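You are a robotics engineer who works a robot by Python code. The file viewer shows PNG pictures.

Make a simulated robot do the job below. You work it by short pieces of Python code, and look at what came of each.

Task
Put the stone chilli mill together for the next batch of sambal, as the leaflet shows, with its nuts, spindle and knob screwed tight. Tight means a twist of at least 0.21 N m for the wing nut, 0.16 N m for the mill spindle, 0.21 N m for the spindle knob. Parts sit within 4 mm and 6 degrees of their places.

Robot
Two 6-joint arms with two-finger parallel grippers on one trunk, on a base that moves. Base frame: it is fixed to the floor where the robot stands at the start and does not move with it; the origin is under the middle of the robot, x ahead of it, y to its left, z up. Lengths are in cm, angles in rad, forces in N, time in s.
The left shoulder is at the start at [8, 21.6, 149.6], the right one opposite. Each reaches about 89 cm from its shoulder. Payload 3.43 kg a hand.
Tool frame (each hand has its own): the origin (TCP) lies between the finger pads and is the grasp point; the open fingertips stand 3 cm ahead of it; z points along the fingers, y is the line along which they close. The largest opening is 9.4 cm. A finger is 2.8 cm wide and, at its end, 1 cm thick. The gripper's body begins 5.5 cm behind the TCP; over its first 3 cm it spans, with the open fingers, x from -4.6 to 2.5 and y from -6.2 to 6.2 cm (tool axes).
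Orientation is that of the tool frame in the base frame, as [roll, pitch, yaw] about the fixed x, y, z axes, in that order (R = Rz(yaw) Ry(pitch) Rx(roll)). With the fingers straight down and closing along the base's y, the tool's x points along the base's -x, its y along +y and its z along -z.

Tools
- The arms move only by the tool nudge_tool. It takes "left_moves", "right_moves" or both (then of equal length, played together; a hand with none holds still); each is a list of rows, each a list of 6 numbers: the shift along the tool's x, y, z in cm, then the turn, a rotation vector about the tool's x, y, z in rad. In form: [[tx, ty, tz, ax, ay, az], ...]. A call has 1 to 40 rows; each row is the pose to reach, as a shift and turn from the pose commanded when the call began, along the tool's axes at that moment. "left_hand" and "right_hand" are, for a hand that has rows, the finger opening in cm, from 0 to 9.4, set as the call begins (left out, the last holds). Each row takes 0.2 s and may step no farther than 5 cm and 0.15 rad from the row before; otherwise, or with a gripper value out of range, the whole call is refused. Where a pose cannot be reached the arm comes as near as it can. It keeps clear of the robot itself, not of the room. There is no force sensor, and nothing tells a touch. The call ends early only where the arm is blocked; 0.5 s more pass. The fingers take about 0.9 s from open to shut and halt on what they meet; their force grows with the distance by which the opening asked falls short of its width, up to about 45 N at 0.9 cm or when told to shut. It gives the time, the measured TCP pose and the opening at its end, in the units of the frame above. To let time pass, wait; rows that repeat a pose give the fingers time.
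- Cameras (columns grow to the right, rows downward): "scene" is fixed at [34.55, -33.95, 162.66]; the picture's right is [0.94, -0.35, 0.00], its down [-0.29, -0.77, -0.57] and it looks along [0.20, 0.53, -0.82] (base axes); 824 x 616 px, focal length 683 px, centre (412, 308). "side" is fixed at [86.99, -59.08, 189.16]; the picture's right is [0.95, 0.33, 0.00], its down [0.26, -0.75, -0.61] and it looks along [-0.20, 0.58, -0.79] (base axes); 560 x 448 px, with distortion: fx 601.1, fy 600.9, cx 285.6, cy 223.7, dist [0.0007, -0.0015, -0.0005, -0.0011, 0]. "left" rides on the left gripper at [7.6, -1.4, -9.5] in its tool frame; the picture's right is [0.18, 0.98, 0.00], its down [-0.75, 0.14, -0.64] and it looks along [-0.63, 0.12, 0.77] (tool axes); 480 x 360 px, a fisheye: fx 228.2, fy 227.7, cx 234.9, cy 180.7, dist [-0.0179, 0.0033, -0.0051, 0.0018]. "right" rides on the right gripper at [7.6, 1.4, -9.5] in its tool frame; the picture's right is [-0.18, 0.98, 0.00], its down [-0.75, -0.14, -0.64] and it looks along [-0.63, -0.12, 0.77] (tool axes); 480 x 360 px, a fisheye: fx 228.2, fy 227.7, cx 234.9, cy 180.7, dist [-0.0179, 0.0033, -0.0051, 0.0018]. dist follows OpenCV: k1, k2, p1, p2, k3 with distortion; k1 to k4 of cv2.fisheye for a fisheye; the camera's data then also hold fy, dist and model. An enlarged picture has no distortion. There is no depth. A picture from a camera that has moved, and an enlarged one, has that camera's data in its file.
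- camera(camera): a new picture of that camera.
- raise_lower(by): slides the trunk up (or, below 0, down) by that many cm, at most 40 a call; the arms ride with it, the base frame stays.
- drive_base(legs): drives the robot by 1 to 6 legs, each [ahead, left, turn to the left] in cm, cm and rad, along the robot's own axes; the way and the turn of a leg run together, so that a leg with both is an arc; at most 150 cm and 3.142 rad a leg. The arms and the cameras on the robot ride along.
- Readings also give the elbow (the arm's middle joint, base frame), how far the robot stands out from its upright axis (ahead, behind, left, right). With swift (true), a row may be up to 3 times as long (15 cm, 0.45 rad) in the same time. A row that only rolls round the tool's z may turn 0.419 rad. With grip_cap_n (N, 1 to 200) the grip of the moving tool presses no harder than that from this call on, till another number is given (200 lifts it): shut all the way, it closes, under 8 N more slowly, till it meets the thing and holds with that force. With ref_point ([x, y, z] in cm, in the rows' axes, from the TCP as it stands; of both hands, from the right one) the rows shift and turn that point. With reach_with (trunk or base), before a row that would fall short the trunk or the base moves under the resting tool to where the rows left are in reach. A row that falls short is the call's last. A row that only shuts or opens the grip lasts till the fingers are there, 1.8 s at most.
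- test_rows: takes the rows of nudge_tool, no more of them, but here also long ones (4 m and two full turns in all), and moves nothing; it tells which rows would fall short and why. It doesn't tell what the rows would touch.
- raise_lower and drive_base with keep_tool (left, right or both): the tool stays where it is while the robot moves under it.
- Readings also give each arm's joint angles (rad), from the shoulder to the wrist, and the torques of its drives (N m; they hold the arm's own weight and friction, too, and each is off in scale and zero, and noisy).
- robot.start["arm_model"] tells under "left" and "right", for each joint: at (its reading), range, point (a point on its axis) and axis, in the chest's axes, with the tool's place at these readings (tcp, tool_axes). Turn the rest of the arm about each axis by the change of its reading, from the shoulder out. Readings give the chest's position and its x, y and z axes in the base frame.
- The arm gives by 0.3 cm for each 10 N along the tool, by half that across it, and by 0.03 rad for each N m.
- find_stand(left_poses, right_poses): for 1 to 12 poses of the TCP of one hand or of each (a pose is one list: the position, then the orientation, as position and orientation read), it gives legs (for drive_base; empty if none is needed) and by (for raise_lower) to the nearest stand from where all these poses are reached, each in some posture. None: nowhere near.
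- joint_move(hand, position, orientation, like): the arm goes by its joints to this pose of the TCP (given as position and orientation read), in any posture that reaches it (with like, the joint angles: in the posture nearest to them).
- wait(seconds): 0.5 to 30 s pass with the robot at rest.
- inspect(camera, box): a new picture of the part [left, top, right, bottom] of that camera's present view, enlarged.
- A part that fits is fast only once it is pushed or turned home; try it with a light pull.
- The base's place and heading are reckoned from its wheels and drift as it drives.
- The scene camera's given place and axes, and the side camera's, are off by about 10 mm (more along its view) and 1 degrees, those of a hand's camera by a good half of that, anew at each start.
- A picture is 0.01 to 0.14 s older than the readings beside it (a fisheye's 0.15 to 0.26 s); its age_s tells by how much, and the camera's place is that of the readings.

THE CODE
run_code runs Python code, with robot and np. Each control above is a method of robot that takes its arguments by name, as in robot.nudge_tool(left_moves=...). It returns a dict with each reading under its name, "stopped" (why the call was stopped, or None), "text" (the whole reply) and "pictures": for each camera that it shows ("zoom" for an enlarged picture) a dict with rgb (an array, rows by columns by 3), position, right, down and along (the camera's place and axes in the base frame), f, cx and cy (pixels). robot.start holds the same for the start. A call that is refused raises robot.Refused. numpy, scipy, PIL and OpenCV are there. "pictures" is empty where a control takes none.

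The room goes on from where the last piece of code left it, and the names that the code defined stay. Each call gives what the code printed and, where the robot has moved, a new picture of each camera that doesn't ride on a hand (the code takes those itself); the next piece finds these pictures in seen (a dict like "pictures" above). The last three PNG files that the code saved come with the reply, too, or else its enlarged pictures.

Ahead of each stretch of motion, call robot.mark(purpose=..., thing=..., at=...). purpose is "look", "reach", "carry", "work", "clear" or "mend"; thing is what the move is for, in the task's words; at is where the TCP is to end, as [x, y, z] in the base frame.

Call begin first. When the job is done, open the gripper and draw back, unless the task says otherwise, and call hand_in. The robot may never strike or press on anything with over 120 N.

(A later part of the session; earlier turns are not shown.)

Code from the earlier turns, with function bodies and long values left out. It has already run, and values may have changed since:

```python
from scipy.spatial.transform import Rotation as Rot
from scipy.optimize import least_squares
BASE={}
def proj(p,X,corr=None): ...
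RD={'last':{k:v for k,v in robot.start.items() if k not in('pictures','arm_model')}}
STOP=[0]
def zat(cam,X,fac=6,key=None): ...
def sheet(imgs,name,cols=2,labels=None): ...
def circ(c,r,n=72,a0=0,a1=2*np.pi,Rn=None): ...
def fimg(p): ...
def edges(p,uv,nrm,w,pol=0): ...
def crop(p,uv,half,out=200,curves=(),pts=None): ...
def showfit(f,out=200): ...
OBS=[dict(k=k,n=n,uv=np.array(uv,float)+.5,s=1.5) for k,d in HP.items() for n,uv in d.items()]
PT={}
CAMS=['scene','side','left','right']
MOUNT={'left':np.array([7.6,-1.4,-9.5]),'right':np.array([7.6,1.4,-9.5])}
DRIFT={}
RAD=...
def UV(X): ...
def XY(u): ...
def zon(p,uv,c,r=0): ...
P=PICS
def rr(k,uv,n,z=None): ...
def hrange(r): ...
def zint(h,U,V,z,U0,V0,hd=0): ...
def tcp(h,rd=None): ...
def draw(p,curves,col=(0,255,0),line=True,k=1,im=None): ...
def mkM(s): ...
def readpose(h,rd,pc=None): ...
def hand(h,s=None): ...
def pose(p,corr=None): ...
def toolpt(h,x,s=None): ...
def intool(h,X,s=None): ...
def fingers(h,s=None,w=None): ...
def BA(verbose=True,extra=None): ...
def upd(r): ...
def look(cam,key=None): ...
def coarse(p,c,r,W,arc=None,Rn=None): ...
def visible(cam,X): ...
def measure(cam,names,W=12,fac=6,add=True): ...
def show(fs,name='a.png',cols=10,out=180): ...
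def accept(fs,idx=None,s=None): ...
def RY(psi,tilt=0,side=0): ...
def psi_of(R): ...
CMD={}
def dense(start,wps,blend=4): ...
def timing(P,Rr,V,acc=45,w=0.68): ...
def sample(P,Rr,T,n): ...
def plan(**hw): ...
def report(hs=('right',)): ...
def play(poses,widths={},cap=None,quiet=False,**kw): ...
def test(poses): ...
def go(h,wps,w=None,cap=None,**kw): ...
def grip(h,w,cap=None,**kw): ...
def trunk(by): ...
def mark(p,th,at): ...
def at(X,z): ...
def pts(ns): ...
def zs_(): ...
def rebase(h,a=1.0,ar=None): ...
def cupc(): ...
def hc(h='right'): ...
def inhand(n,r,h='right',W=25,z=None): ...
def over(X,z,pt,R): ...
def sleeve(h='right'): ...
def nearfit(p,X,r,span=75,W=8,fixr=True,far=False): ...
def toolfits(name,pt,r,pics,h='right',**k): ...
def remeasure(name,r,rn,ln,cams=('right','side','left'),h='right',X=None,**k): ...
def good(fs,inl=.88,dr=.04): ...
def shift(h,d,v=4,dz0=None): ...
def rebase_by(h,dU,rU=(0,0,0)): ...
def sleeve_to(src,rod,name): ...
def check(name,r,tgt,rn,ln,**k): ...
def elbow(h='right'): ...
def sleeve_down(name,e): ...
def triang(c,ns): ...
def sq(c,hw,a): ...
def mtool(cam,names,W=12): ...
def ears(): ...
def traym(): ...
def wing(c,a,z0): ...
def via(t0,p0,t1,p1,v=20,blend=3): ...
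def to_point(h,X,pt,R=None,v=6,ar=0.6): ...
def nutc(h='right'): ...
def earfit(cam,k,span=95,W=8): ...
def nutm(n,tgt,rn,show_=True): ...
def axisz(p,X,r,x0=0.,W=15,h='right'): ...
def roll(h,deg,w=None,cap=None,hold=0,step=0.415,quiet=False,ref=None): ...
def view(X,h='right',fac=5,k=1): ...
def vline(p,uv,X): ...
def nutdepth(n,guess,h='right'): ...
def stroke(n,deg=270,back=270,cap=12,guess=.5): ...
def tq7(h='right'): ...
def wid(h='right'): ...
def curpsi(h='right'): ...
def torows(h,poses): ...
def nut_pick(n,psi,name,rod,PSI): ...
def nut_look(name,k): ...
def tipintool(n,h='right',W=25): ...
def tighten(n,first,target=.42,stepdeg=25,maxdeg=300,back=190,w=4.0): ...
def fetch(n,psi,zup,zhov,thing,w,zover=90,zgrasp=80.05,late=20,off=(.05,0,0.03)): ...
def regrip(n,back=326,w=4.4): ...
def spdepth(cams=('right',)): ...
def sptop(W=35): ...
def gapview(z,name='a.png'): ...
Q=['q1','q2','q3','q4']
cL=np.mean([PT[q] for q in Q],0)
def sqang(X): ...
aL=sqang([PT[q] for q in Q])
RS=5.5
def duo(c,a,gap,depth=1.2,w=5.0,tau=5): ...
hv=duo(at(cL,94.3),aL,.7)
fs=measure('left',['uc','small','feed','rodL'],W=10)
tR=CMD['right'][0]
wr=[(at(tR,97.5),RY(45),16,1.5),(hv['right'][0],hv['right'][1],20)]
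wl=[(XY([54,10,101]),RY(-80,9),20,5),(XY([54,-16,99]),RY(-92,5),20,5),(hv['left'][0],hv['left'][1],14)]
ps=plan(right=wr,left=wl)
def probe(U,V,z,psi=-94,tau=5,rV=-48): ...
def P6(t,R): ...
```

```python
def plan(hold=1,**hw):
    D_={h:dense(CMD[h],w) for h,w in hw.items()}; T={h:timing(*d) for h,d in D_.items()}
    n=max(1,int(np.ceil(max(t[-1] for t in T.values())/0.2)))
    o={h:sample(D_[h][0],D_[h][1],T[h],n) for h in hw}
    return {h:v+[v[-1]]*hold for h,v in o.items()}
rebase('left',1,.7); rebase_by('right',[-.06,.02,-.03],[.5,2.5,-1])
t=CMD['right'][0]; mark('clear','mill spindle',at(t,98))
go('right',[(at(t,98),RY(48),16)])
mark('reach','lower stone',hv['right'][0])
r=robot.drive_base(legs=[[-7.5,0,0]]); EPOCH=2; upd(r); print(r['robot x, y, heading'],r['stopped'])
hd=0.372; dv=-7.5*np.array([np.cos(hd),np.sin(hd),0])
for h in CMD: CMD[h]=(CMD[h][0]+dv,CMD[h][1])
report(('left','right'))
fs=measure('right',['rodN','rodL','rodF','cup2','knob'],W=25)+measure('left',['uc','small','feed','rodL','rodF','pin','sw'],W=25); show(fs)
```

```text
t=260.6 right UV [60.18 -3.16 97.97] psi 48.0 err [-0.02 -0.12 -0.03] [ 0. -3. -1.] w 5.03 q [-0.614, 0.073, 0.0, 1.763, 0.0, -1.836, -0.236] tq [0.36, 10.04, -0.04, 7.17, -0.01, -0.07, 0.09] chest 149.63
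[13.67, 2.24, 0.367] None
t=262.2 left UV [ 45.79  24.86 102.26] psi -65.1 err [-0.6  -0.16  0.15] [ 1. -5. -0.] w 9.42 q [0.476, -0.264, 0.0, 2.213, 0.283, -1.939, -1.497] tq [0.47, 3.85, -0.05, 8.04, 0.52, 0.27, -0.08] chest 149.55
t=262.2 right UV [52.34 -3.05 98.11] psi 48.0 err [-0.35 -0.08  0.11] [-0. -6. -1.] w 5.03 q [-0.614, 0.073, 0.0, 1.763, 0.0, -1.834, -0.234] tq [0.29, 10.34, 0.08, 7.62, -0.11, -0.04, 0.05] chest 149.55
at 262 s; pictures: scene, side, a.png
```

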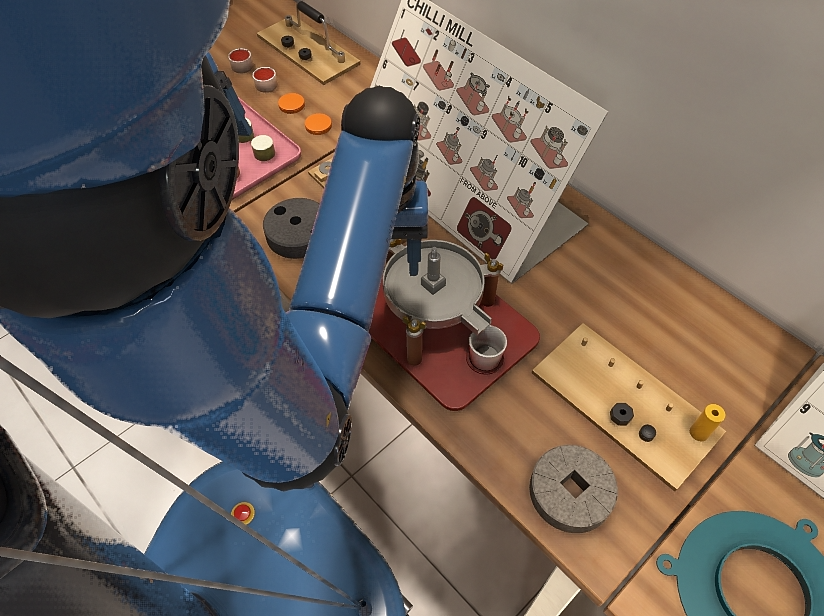

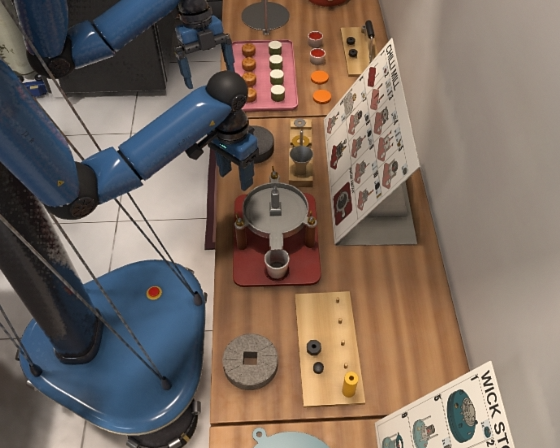

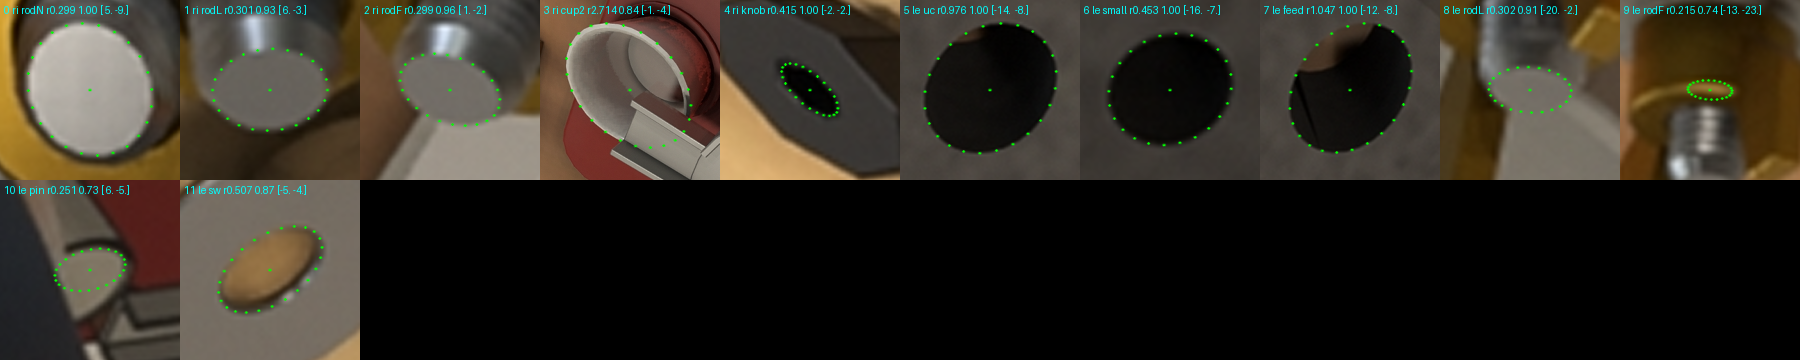

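```python
PT['sp2']=at(PT['stud2'],92.33); RAD['sp2']=.3
f2=measure('scene',['sp2'],W=8)+measure('side',['sp2'],W=8); show(f2,out=240); accept(f2,s=.6); BA(False); pts(['sp2','stud2'])
hv=duo(at(cL,97),aL,.8)
tR=CMD['right'][0]; tL=CMD['left'][0]
wr=[(XY([52,-22,99]),RY(75,3),20,6),(hv['right'][0],hv['right'][1],20)]
wl=[(XY([48,8,101.5]),RY(-78,10),20,6),(XY([53,-16,100]),RY(-92,5),20,5),(hv['left'][0],hv['left'][1],14)]
ps=plan(right=wr,left=wl); tx=test(ps); print(len(ps['right']),tx)
print([round(float(np.linalg.norm(a[0]-b[0])),1) for a,b in zip(ps['left'],ps['right'])])
```

```text
sp2 UV [60.182 -3.047 92.341] [0.021 0.04  0.052]
stud2 UV [60.217 -3.032 87.127] [0.017 0.02  0.028]
18 every row is in reach
[28.6, 27.3, 25.7, 24.5, 23.4, 22.2, 21.1, 20.0, 19.0, 17.9, 17.0, 16.5, 16.3, 16.5, 16.1, 15.1, 14.7, 14.7]
at 262 s; pictures: scene, side, a.png
```

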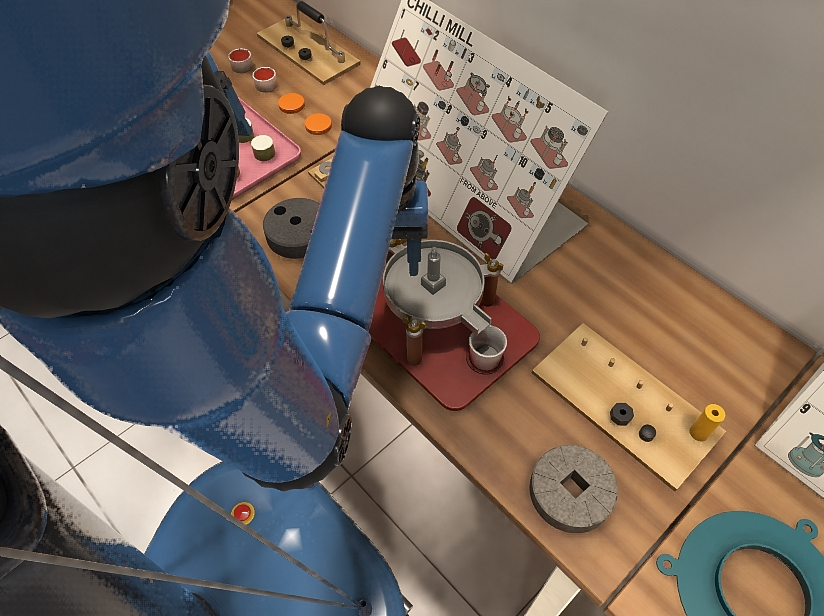

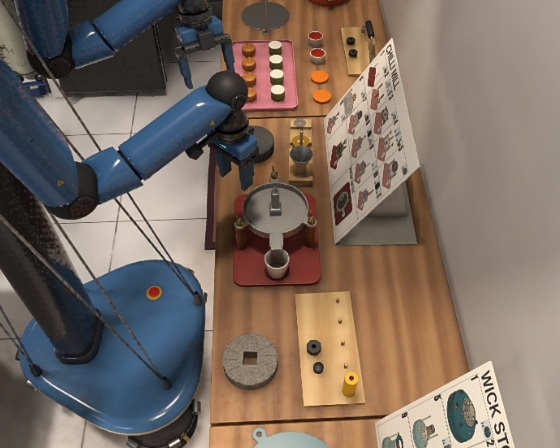

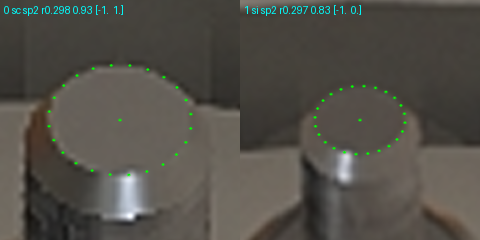

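```python
ex=[duo(at(cL,cL[2]+13.5),aL,.8),duo(at(cL,cL[2]+13.5),aL,-.5)]
tx=test({h:ps[h]+[e_[h] for e_ in ex] for h in ps}); print(tx); assert 'short' not in tx
mark('reach','lower stone',duo(cL,aL,0)['right'][0])
play(ps,{'left':5.0}); trunk(-13.5)
r=robot.wait(seconds=.5); upd(r); report(('left','right'))
for c in CAMS: look(c)
def stonec(c,a,th=3,sqh=True):
    o=[circ(c-[0,0,.2],5.5),circ(c-[0,0,th-.2],5.5)]
    return o+([sq(c,1.4,a)] if sqh else [])
pl=zat('left',cL,2.2); pr=zat('right',cL,2.2)
sheet([draw(p,stonec(cL,aL)+fingers(p['cam']),k=1.9) for p in(pl,pr)],'a.png',2)
```

```text
every row is in reach
t=266.2 right UV [ 53.55 -43.49  98.73] psi 86.0 err [-0.05 -0.18  0.09] [ 4. -1. -2.] w 5.03 q [0.562, 0.082, 0.0, 1.775, 0.082, -1.899, -2.049] tq [-0.53, 9.71, -0.26, 7.71, -0.08, -0.09, 0.12] chest 149.43
t=266.2 left UV [ 54.45 -28.64  98.72] psi -94.0 err [-0.14  0.03  0.08] [-3.  1. -2.] w 4.96 q [-0.934, 0.628, 0.0, 0.956, 0.059, -1.515, -0.7] tq [0.35, 18.37, -0.21, 8.34, 0.22, 0.17, -0.08] chest 149.43
t=268.4 left UV [ 54.53 -28.78  85.15] psi -94.0 err [-0.07 -0.1   0.01] [-3.  1. -2.] w 4.96 q [-0.932, 0.63, 0.0, 0.953, 0.059, -1.513, -0.7] tq [-0.45, 19.37, 0.07, 8.44, 0.17, 0.25, -0.1] chest 136.1
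t=268.4 right UV [ 53.47 -43.4   85.18] psi 86.0 err [-0.13 -0.09  0.04] [ 4. -1. -2.] w 5.03 q [0.56, 0.08, 0.0, 1.775, 0.082, -1.897, -2.047] tq [0.21, 9.84, -0.27, 7.08, 0.07, -0.1, 0.0] chest 136.1
t=269.0 left UV [ 54.54 -28.8   85.12] psi -94.0 err [-0.05 -0.12 -0.02] [-3.  1. -2.] w 4.96 q [-0.932, 0.63, 0.0, 0.951, 0.059, -1.513, -0.7] tq [-0.34, 19.02, -0.06, 7.84, 0.16, 0.22, -0.12] chest 136.09
t=269.0 right UV [ 53.47 -43.39  85.13] psi 86.0 err [-0.13 -0.08 -0.01] [ 4. -1. -2.] w 5.03 q [0.56, 0.08, 0.0, 1.775, 0.082, -1.897, -2.047] tq [0.12, 10.03, -0.01, 7.2, 0.02, -0.17, 0.09] chest 136.09
at 269 s; pictures: scene, side, a.png
```

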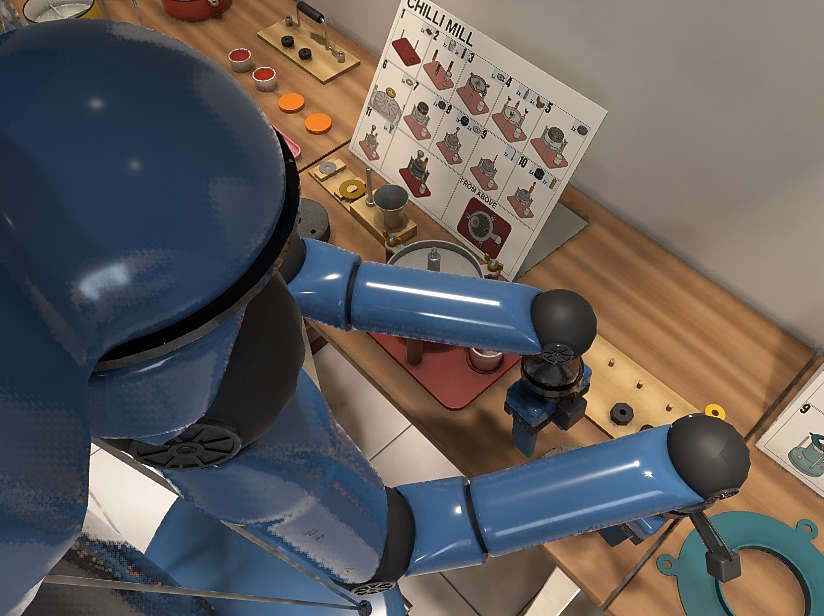

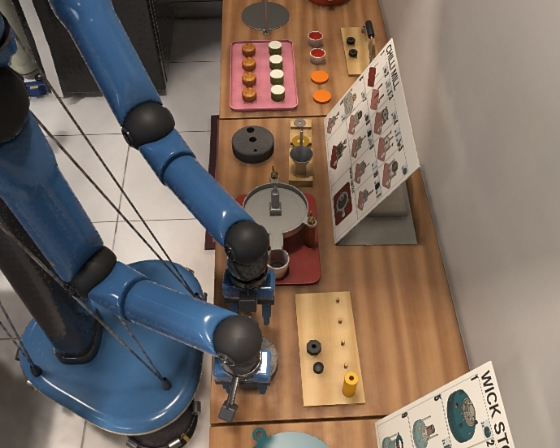

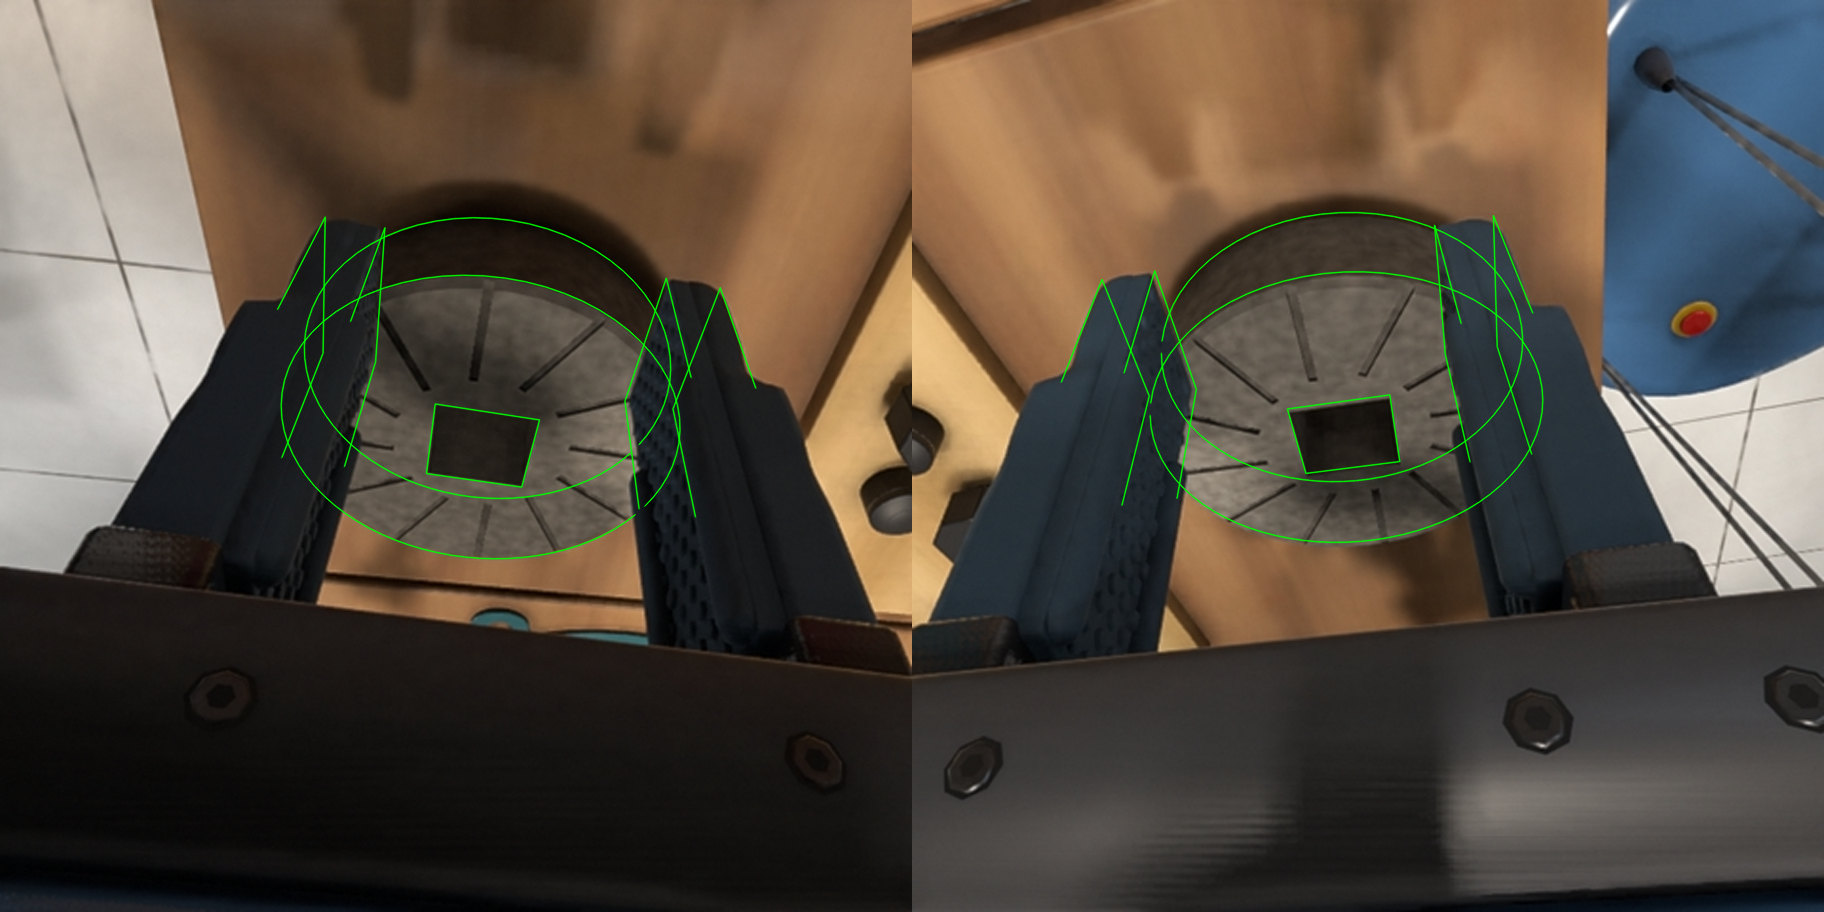

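```python
def sqpts(c,hw,a,n=14):
    K=sq(c,hw,a); s=np.linspace(.1,.9,n)[:,None]
    return np.vstack([K[i]+(K[i+1]-K[i])*s for i in range(4)]),np.repeat((K[1:]-K[:-1])/(2*hw),n,0)
def fitsq(p,c,a,hw=1.395,w=12,mask=None):
    c=np.array(c,float)
    for ww in(w,w/2,3,2.5):
        X,T=sqpts(c,hw,a); uv=proj(p,X); tg=proj(p,X+T*.01)-uv; tg/=np.linalg.norm(tg,axis=1)[:,None]; nr=np.c_[tg[:,1],-tg[:,0]]; nr*=np.sign(((uv-proj(p,c))*nr).sum(1))[:,None]
        s,m,ok=edges(p,uv,nr,ww,1); E=uv+nr*s[:,None]
        if mask is not None: ok&=mask(X)
        so=least_squares(lambda x:((proj(p,sqpts([x[0],x[1],c[2]],hw,x[2])[0])-E)*nr).sum(1)[ok],[c[0],c[1],a],loss='cauchy',f_scale=.7,x_scale=[.02,.02,1]); c[:2]=so.x[:2]; a=so.x[2]
    return dict(c=c,a=a,inl=(np.abs(so.fun)<1).sum()/len(X),p=p)
def sqshow(f,out=400): return crop(f['p'],proj(f['p'],f['c'])[0],np.abs(proj(f['p'],sq(f['c'],1.4,f['a']))-proj(f['p'],f['c'])).max()*1.4,out,[proj(f['p'],sqpts(f['c'],1.395,f['a'],6)[0])])
ims=[]
for h in MOUNT:
    p=zat(h,cL,5); f=fitsq(p,cL,aL); print(h,UV(f['c']-cL),f['a']-aL,f['inl']); ims.append(sqshow(f))
    d=f['c']-cL; Qz=Rot.from_euler('z',f['a']-aL,degrees=True)
    for q in Q: OBS.append(dict(k=p['key'],n=q,uv=proj(p,f['c']+Qz.apply(PT[q]-cL))[0],s=1.0))
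fs=measure('left',['knob','yel'],W=12)+measure('right',['knob','yel','cup2'],W=12); print([(f['p']['cam'],f['n'],round(f['inl'],2),round(f['r'],3)) for f in fs]); accept(fs,good(fs,.9,.02))
BA(False); print(DRIFT); hc('left'); hc('right')
sheet(ims+[showfit(f,400) for f in fs],'a.png',4)
```

```text
left [0.005 0.01  0.   ] 0.031792204335966634 1.0
right [0.009 0.12  0.   ] 0.13224834052594447 0.9821428571428571
[('left', 'knob', np.float64(0.94), np.float64(0.413)), ('left', 'yel', np.float64(0.2), np.float64(1.088)), ('right', 'knob', np.float64(0.19), np.float64(0.678)), ('right', 'yel', np.float64(1.0), np.float64(0.44)), ('right', 'cup2', np.float64(0.47), np.float64(2.73))]
{0: array([-0.158,  0.061, -0.001]), 2: array([ 0.005, -0.027,  0.   ])}
hand-cmd left [-0.044 -0.123  0.019] [-1.9  1.  -4.1]
hand-cmd right [-0.127 -0.129 -0.056] [ 2.5 -0.8 -1.6]
at 269 s; pictures: a.png
```

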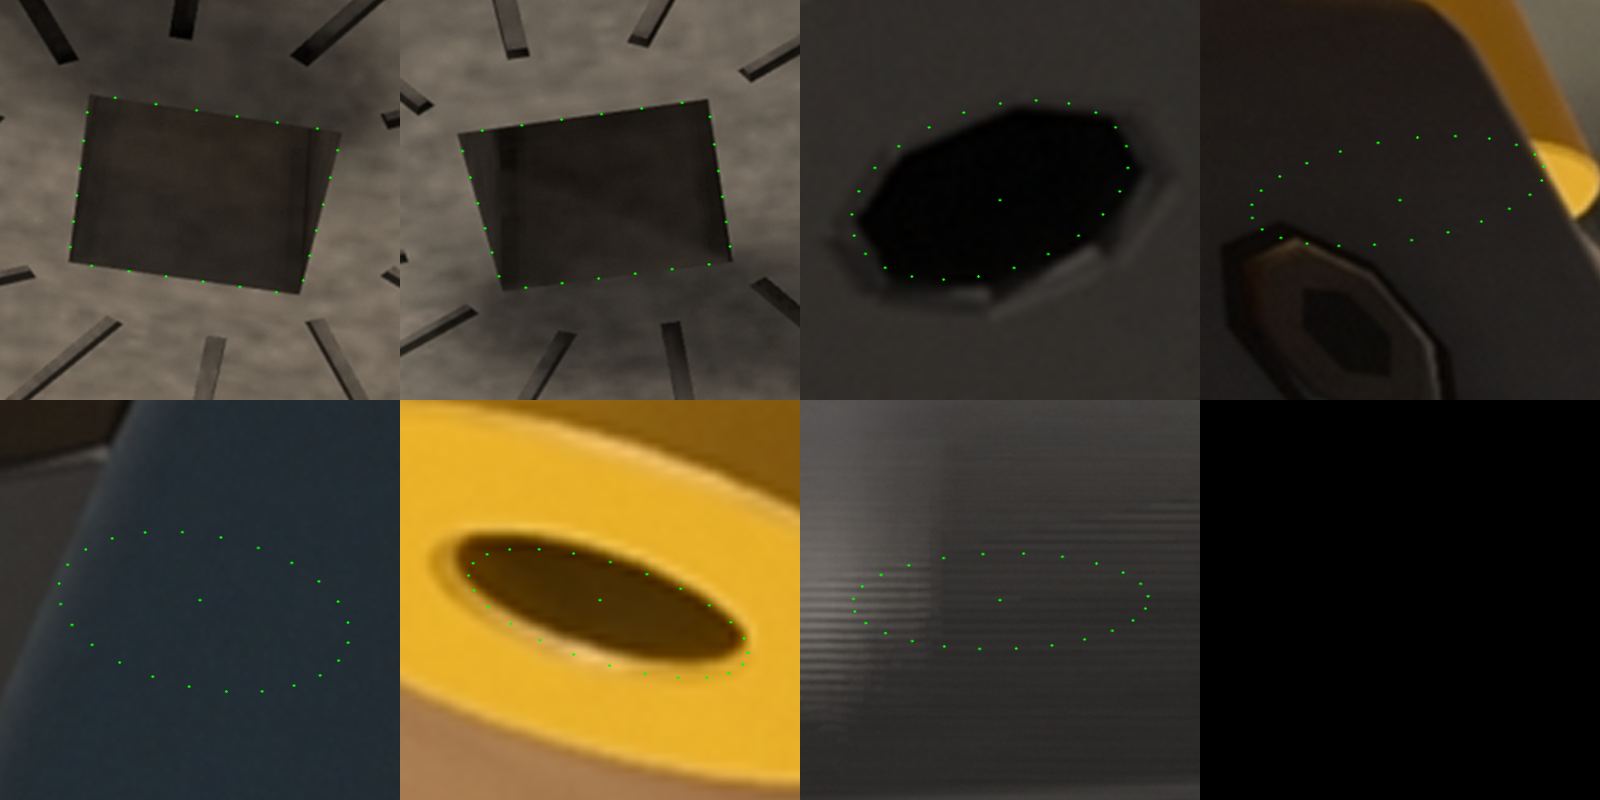

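```python
import inspect as _i
ims=[]
for cam in ['scene','side','left','right']:
    p=look(cam); ims.append(draw(p,stonec(cL,aL)+fingers('left')+fingers('right'),k=1 if cam=='scene' else 1.45))
sheet(ims,'a.png',2)
for h in ('left','right'): hc(h)
```

```text
hand-cmd left [-0.044 -0.123  0.019] [-1.9  1.  -4.1]
hand-cmd right [-0.127 -0.129 -0.056] [ 2.5 -0.8 -1.6]
at 269 s; pictures: a.png
```

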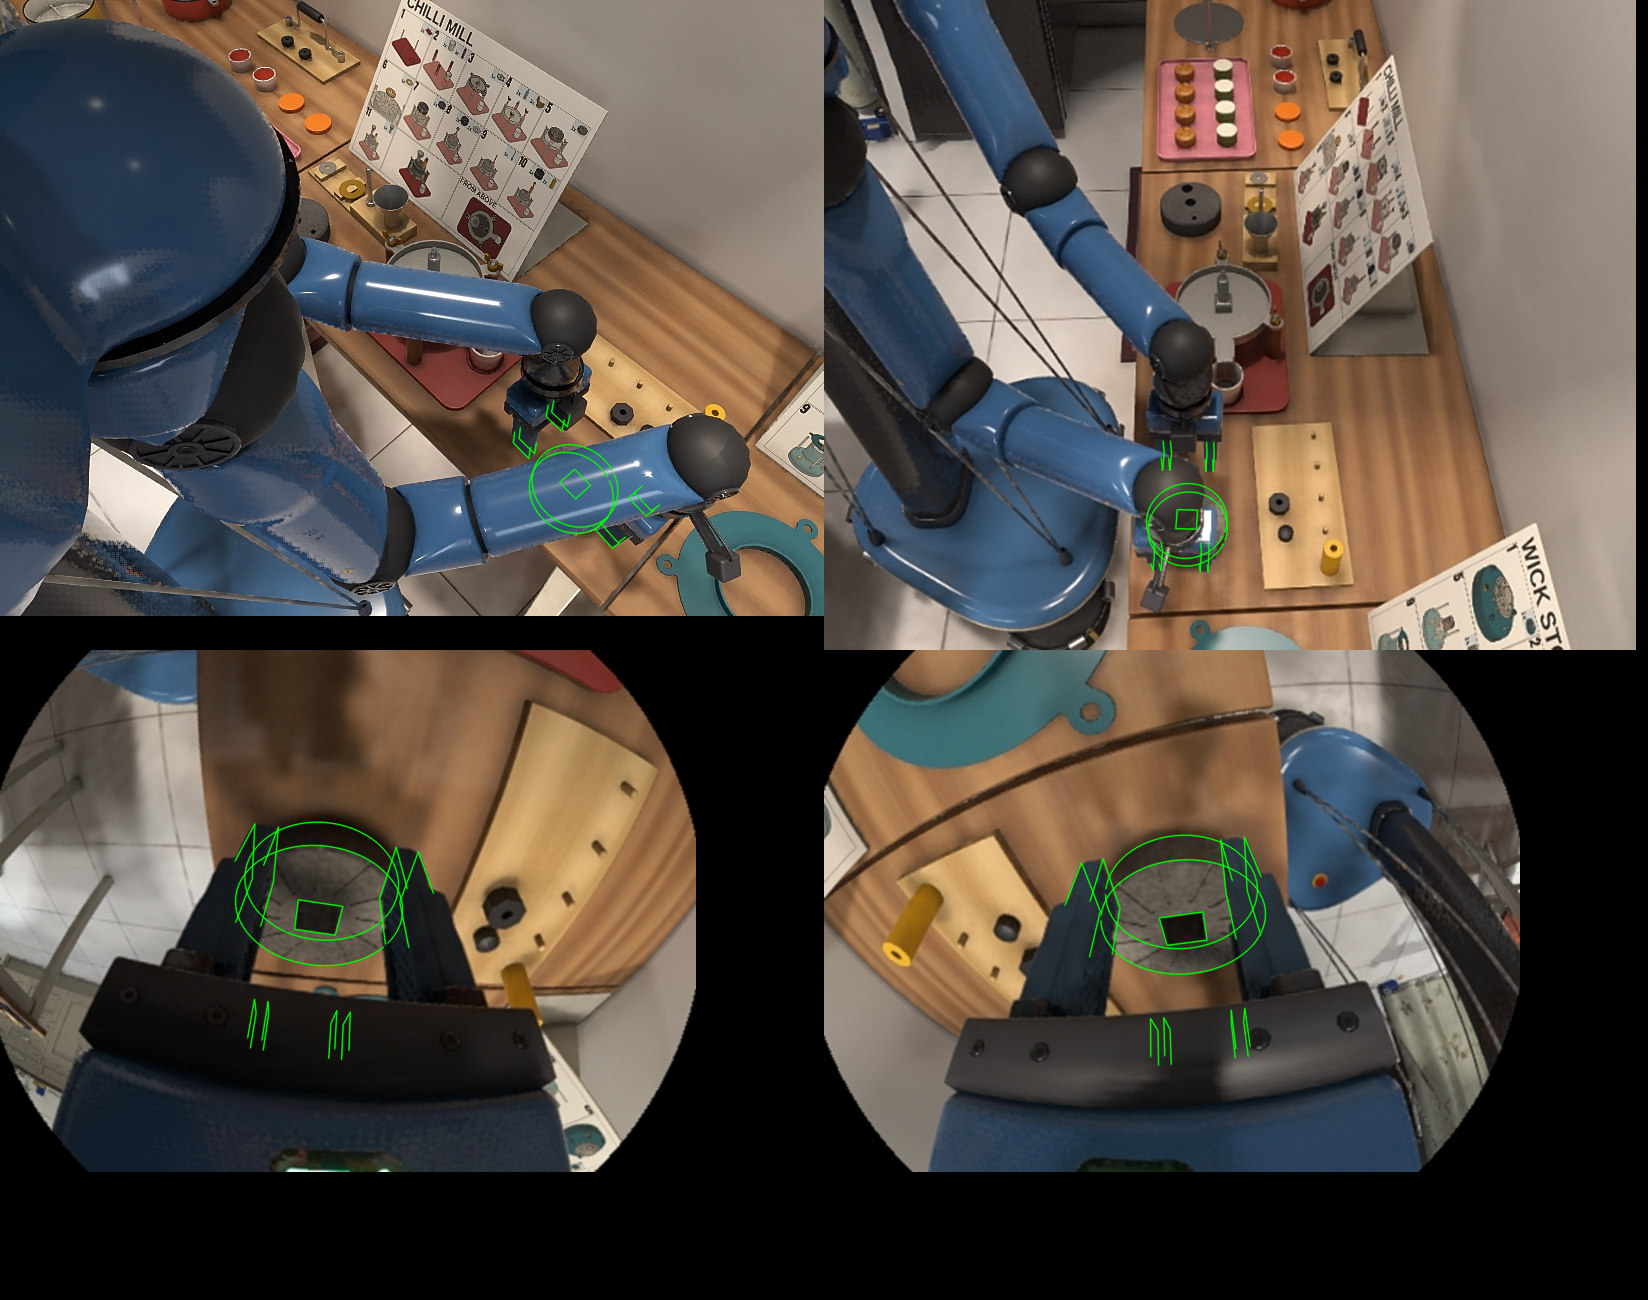

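```python
rebase('left',.8); rebase('right',.8)
d1=duo(cL,aL,.55); d2=duo(cL,aL,-.48)
ps=plan(hold=2,**{h:[(d1[h][0],d1[h][1],8,.4),(d2[h][0],d2[h][1],1.5)] for h in d1})
print(len(ps['left']),test(ps))
mark('reach','lower stone',d2['right'][0])
play(ps)
for h in ('left','right'): look(h); hc(h)
fl=fitsq(zat('left',cL,4),cL,aL); fr=fitsq(zat('right',cL,4),cL,aL)
for f in (fl,fr): print(UV(f['c']),f['a'],f['inl'])
sheet([draw(BASE[h],stonec(cL,aL)+fingers(h),k=1.6) for h in ('left','right')]+[sqshow(fl),sqshow(fr)],'a.png',2)
```

```text
9 every row is in reach
t=270.8 left UV [ 54.46 -29.46  80.2 ] psi -93.5 err [-0.05  0.49 -0.27] [17. -1.  7.] w 4.97 q [-0.946, 0.73, 0.0, 0.618, 0.047, -1.295, -0.689] tq [-4.12, 24.04, -0.61, 9.55, 1.69, 2.53, -0.14] chest 136.09
t=270.8 right UV [ 53.63 -42.42  80.53] psi 85.9 err [-0.06 -0.38  0.06] [-14.   0.  -4.] w 5.05 q [0.527, 0.052, 0.0, 1.663, 0.065, -1.747, -2.026] tq [-4.89, 7.33, 0.01, 7.17, 2.62, -1.34, 0.15] chest 136.09
hand-cmd left [ 0.02   0.391 -0.188] [18.3  0.5  5.5]
hand-cmd right [-0.107 -0.412 -0.023] [-15.7   1.1  -3.3]
[ 54.121 -35.961  78.837] -4.045836920779971 1.0
[ 54.058 -35.964  78.837] -3.9854681654624797 0.9821428571428571
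at 271 s; pictures: scene, side, a.png
```

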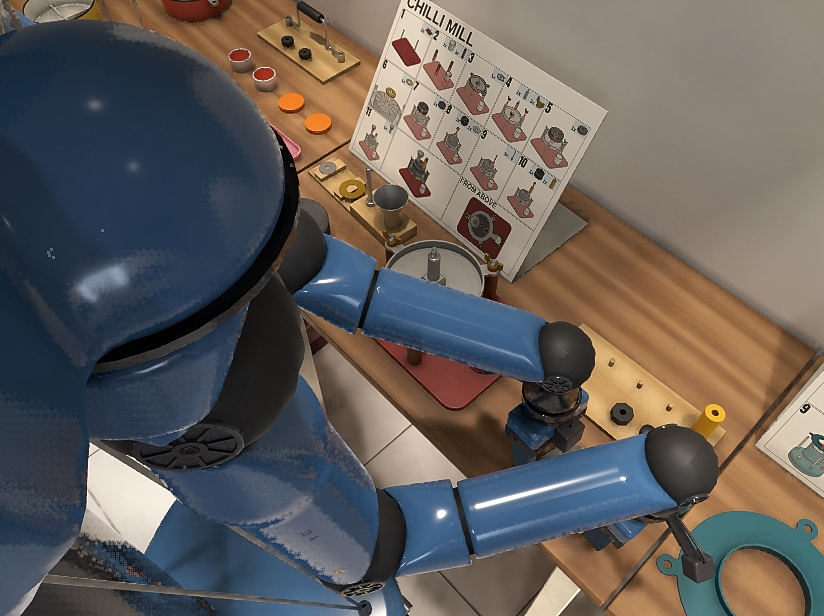

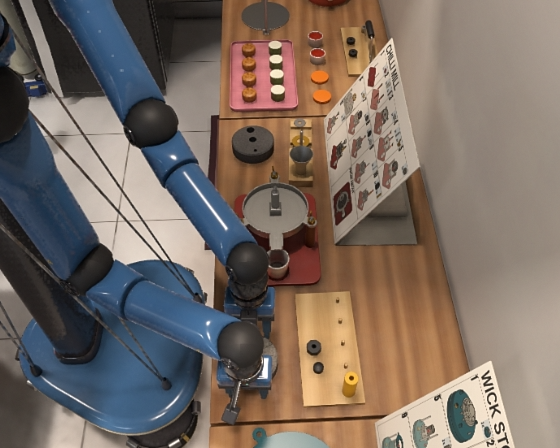

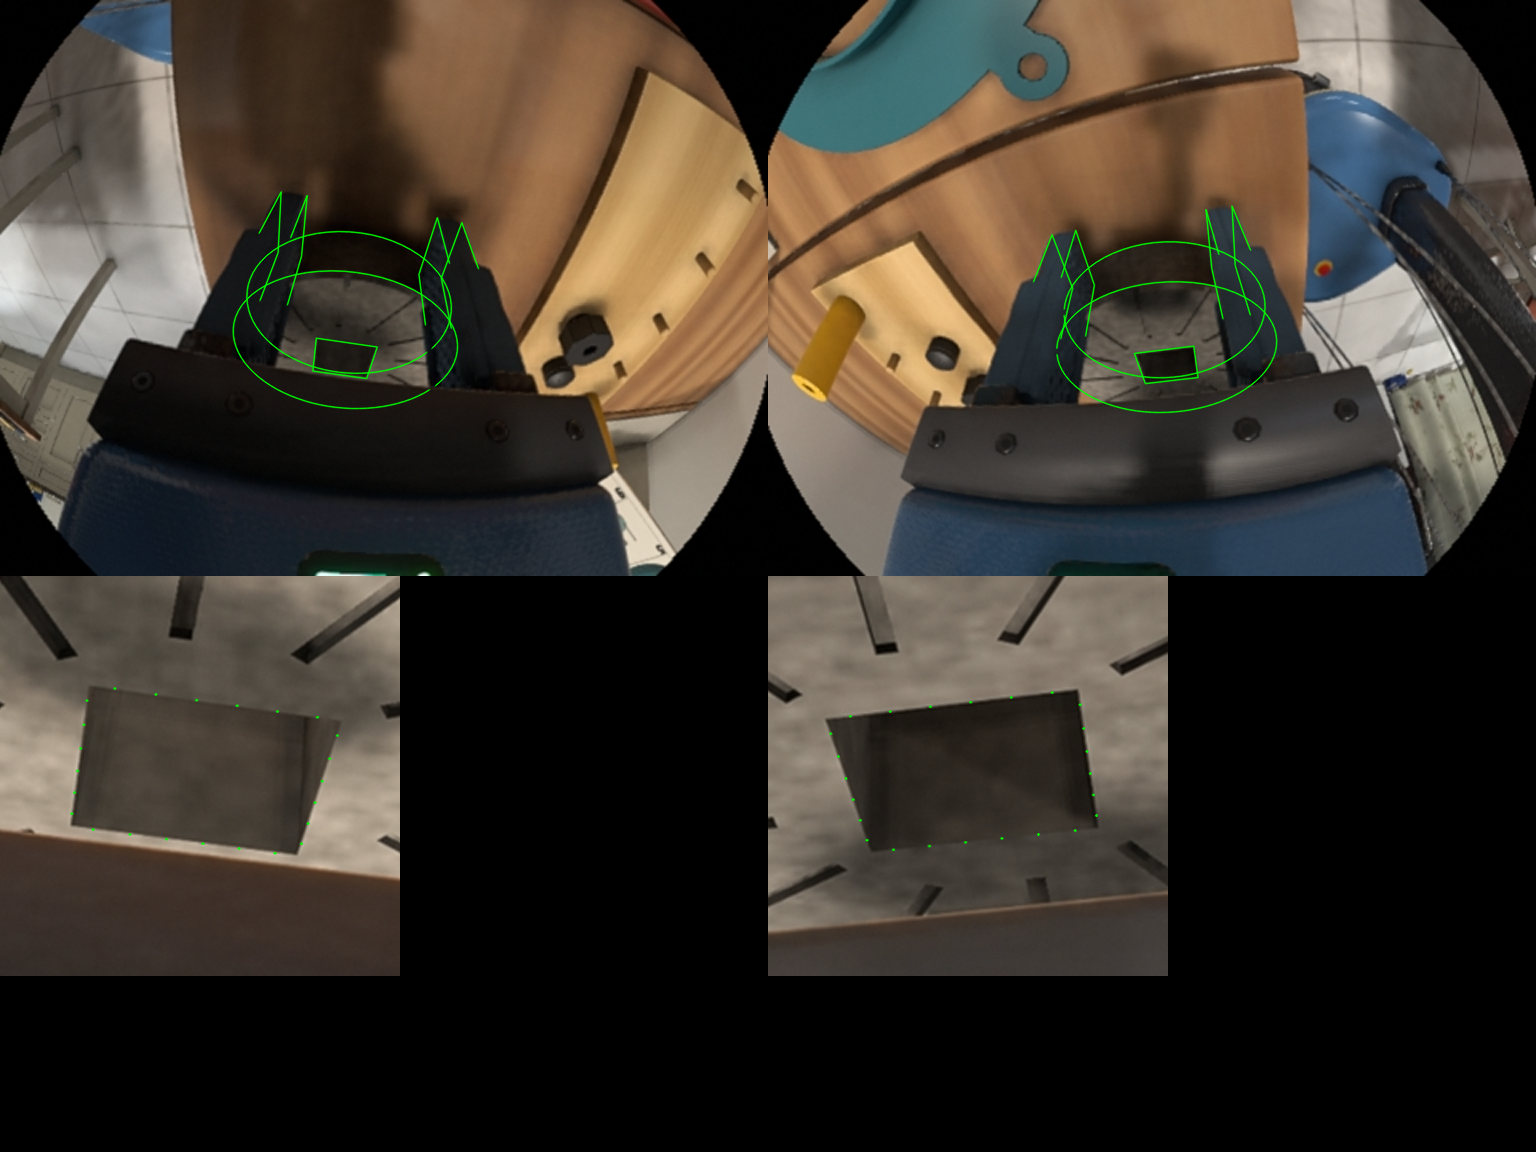

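```python
AM=robot.start['arm_model']
print({k:(v if k!='joints' else v[0]) for k,v in AM['left'].items()} if isinstance(AM['left'],dict) else AM['left'])
d3=duo(cL,aL,-.95)
ps=plan(hold=1,**{h:[(d3[h][0]+[0,0,.25 if h=='left' else .03],d3[h][1],1.5)] for h in d3})
print(test(ps)); play(ps)
```

```text
{'at': [0.15795, 0.40614, 0.0, 1.60413, 0.0, -2.0101, -0.15795], 'range': [[-1.8675, 1.8675], [-1.15192, 2.16421], [0.0, 0.0], [0.03491, 2.56563], [-2.86234, 2.86234], [-2.00713, 2.00713], [-3.00197, 3.00197]], 'point': [[7.96, 21.56, 10.21], [7.97, 21.56, 0.02], [12.21, 22.23, -9.96], [25.47, 24.35, -31.81], [36.11, 26.04, -30.83], [55.4, 29.11, -21.64], [55.41, 29.11, -28.64]], 'axis': [[-0.0002, 0.0, 1.0], [0.1573, -0.9876, 0.0], [0.0, 0.0, 0.0], [0.1573, -0.9876, 0.0], [-0.8936, -0.1423, -0.4257], [0.1573, -0.9875, 0.0], [-0.0004, -0.0001, 1.0]], 'slides': [False, False, False, False, False, False, False], 'tcp': [55.41, 29.12, -42.14], 'tool_axes': [[-1.0, 0.0, -0.0004], [0.0, 1.0, 0.0001], [0.0004, 0.0001, -1.0]]}
every row is in reach
t=271.6 left UV [ 54.46 -29.52  80.23] psi -93.4 err [-0.02  0.91 -0.49] [36.  1.  8.] w 5.03 q [-0.949, 0.75, 0.0, 0.578, 0.037, -1.29, -0.681] tq [-9.51, 28.47, -0.36, 13.07, 3.75, 4.3, -0.07] chest 136.09
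t=271.6 right UV [ 53.62 -42.43  80.62] psi 86.0 err [-0.1  -0.87  0.12] [-29.   3.  -3.] w 5.03 q [0.518, 0.049, 0.0, 1.67, 0.051, -1.744, -2.021] tq [-8.18, 5.61, 0.0, 6.16, 4.91, -2.08, 0.23] chest 136.09
at 272 s; pictures: scene, side
```

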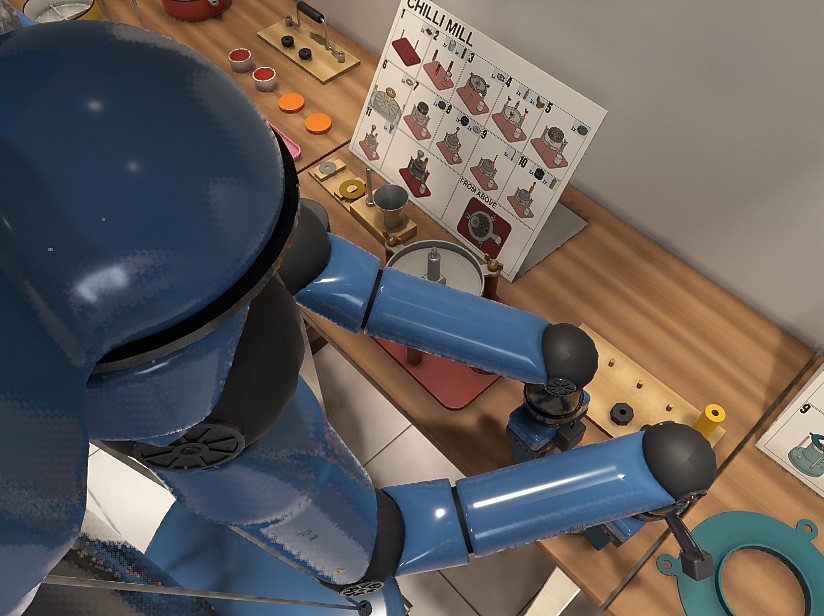

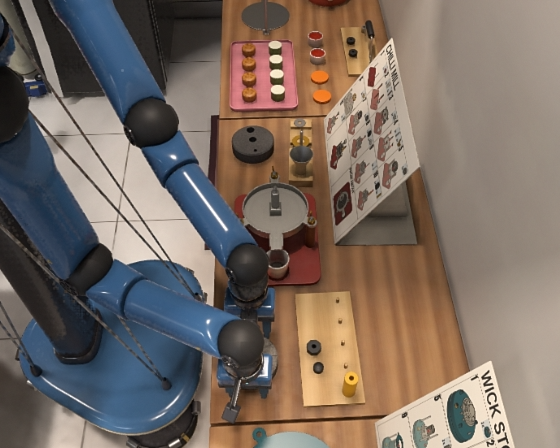

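```python
def jac(h,rd=None,X=None):
    rd=rd or RD['last']; m=AM[h]; q=np.array(rd[h+'_joint angles']); T=np.eye(4); A=[];P=[]
    for i in range(7):
        a=np.array(m['axis'][i]); p=np.array(m['point'][i]); A.append(T[:3,:3]@a); P.append(T[:3,:3]@p+T[:3,3])
        if np.linalg.norm(a)>0:
            Rr=Rot.from_rotvec(a/np.linalg.norm(a)*(q[i]-m['at'][i])).as_matrix(); M=np.eye(4); M[:3,:3]=Rr; M[:3,3]=p-Rr@p; T=T@M
    Rt=T[:3,:3]@np.array(m['tool_axes']).T; t=T[:3,:3]@m['tcp']+T[:3,3]; X=t+Rt@(np.array([-1.38,0,2.97]) if X is None else X)
    Jv=np.array([np.cross(a,X-p)/100 for a,p in zip(A,P)])
    return Jv,np.array(A),np.array(P),t,Rt
print([k for k in RD['last'] if 'chest' in k],[RD['last'][k] for k in RD['last'] if 'chest' in k])
for h in ('left','right'): look(h)
f0={h:fitsq(zat(h,cL,4),cL,aL,mask=None) for h in ('left','right')}
for h in f0: print(h,UV(f0[h]['c']),f0[h]['a'],f0[h]['inl'])
SREF=STOP[0]
mark('carry','lower stone',at(PT['sp2'],88.5)+XY([0,-6.5,0]))
trunk(1.5)
for h in ('left','right'): look(h); hc(h)
c1=cL+[0,0,1.5]
f1={h:fitsq(zat(h,c1,4),c1,aL,w=20) for h in ('left','right')}
for h in f1: print(h,UV(f1[h]['c']),f1[h]['a'],f1[h]['inl'])
sheet([draw(BASE[h],stonec(c1,aL)+fingers(h),k=1.6) for h in ('left','right')]+[sqshow(f1[h]) for h in f1],'a.png',2)
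```

```text
['chest position', 'chest axes'] [[13.62, 2.19, 136.09], [[0.932, 0.3625, 0.0001], [-0.3625, 0.932, 0.0003], [0.0, -0.0003, 1.0]]]
left [ 54.128 -35.864  78.837] -3.8627564003085526 1.0
right [ 54.1   -35.925  78.837] -3.9040680614343004 1.0
t=272.5 left UV [ 54.38 -29.54  81.66] psi -93.4 err [-0.09  0.88 -0.56] [40.  1.  7.] w 5.0 q [-0.951, 0.752, 0.0, 0.569, 0.033, -1.288, -0.677] tq [-9.05, 30.91, -0.14, 14.78, 3.73, 3.93, -0.26] chest 137.47
t=272.5 right UV [ 53.77 -42.25  81.99] psi 86.2 err [ 0.05 -0.68 -0.01] [-29.   5.   1.] w 5.04 q [0.517, 0.047, 0.0, 1.674, 0.052, -1.747, -2.023] tq [-7.16, 6.86, -0.61, 6.97, 4.46, -1.89, 0.23] chest 137.47
hand-cmd left [ 0.007  0.886 -0.621] [41.2  1.9  8.2]
hand-cmd right [ 0.019 -0.692 -0.037] [-30.2   4.1   2.3]
left [ 54.11  -35.675  80.337] -3.8007544696892204 0.5535714285714286
right [ 54.146 -35.932  80.337] -3.759989197910833 0.6785714285714286
at 273 s; pictures: scene, side, a.png
```

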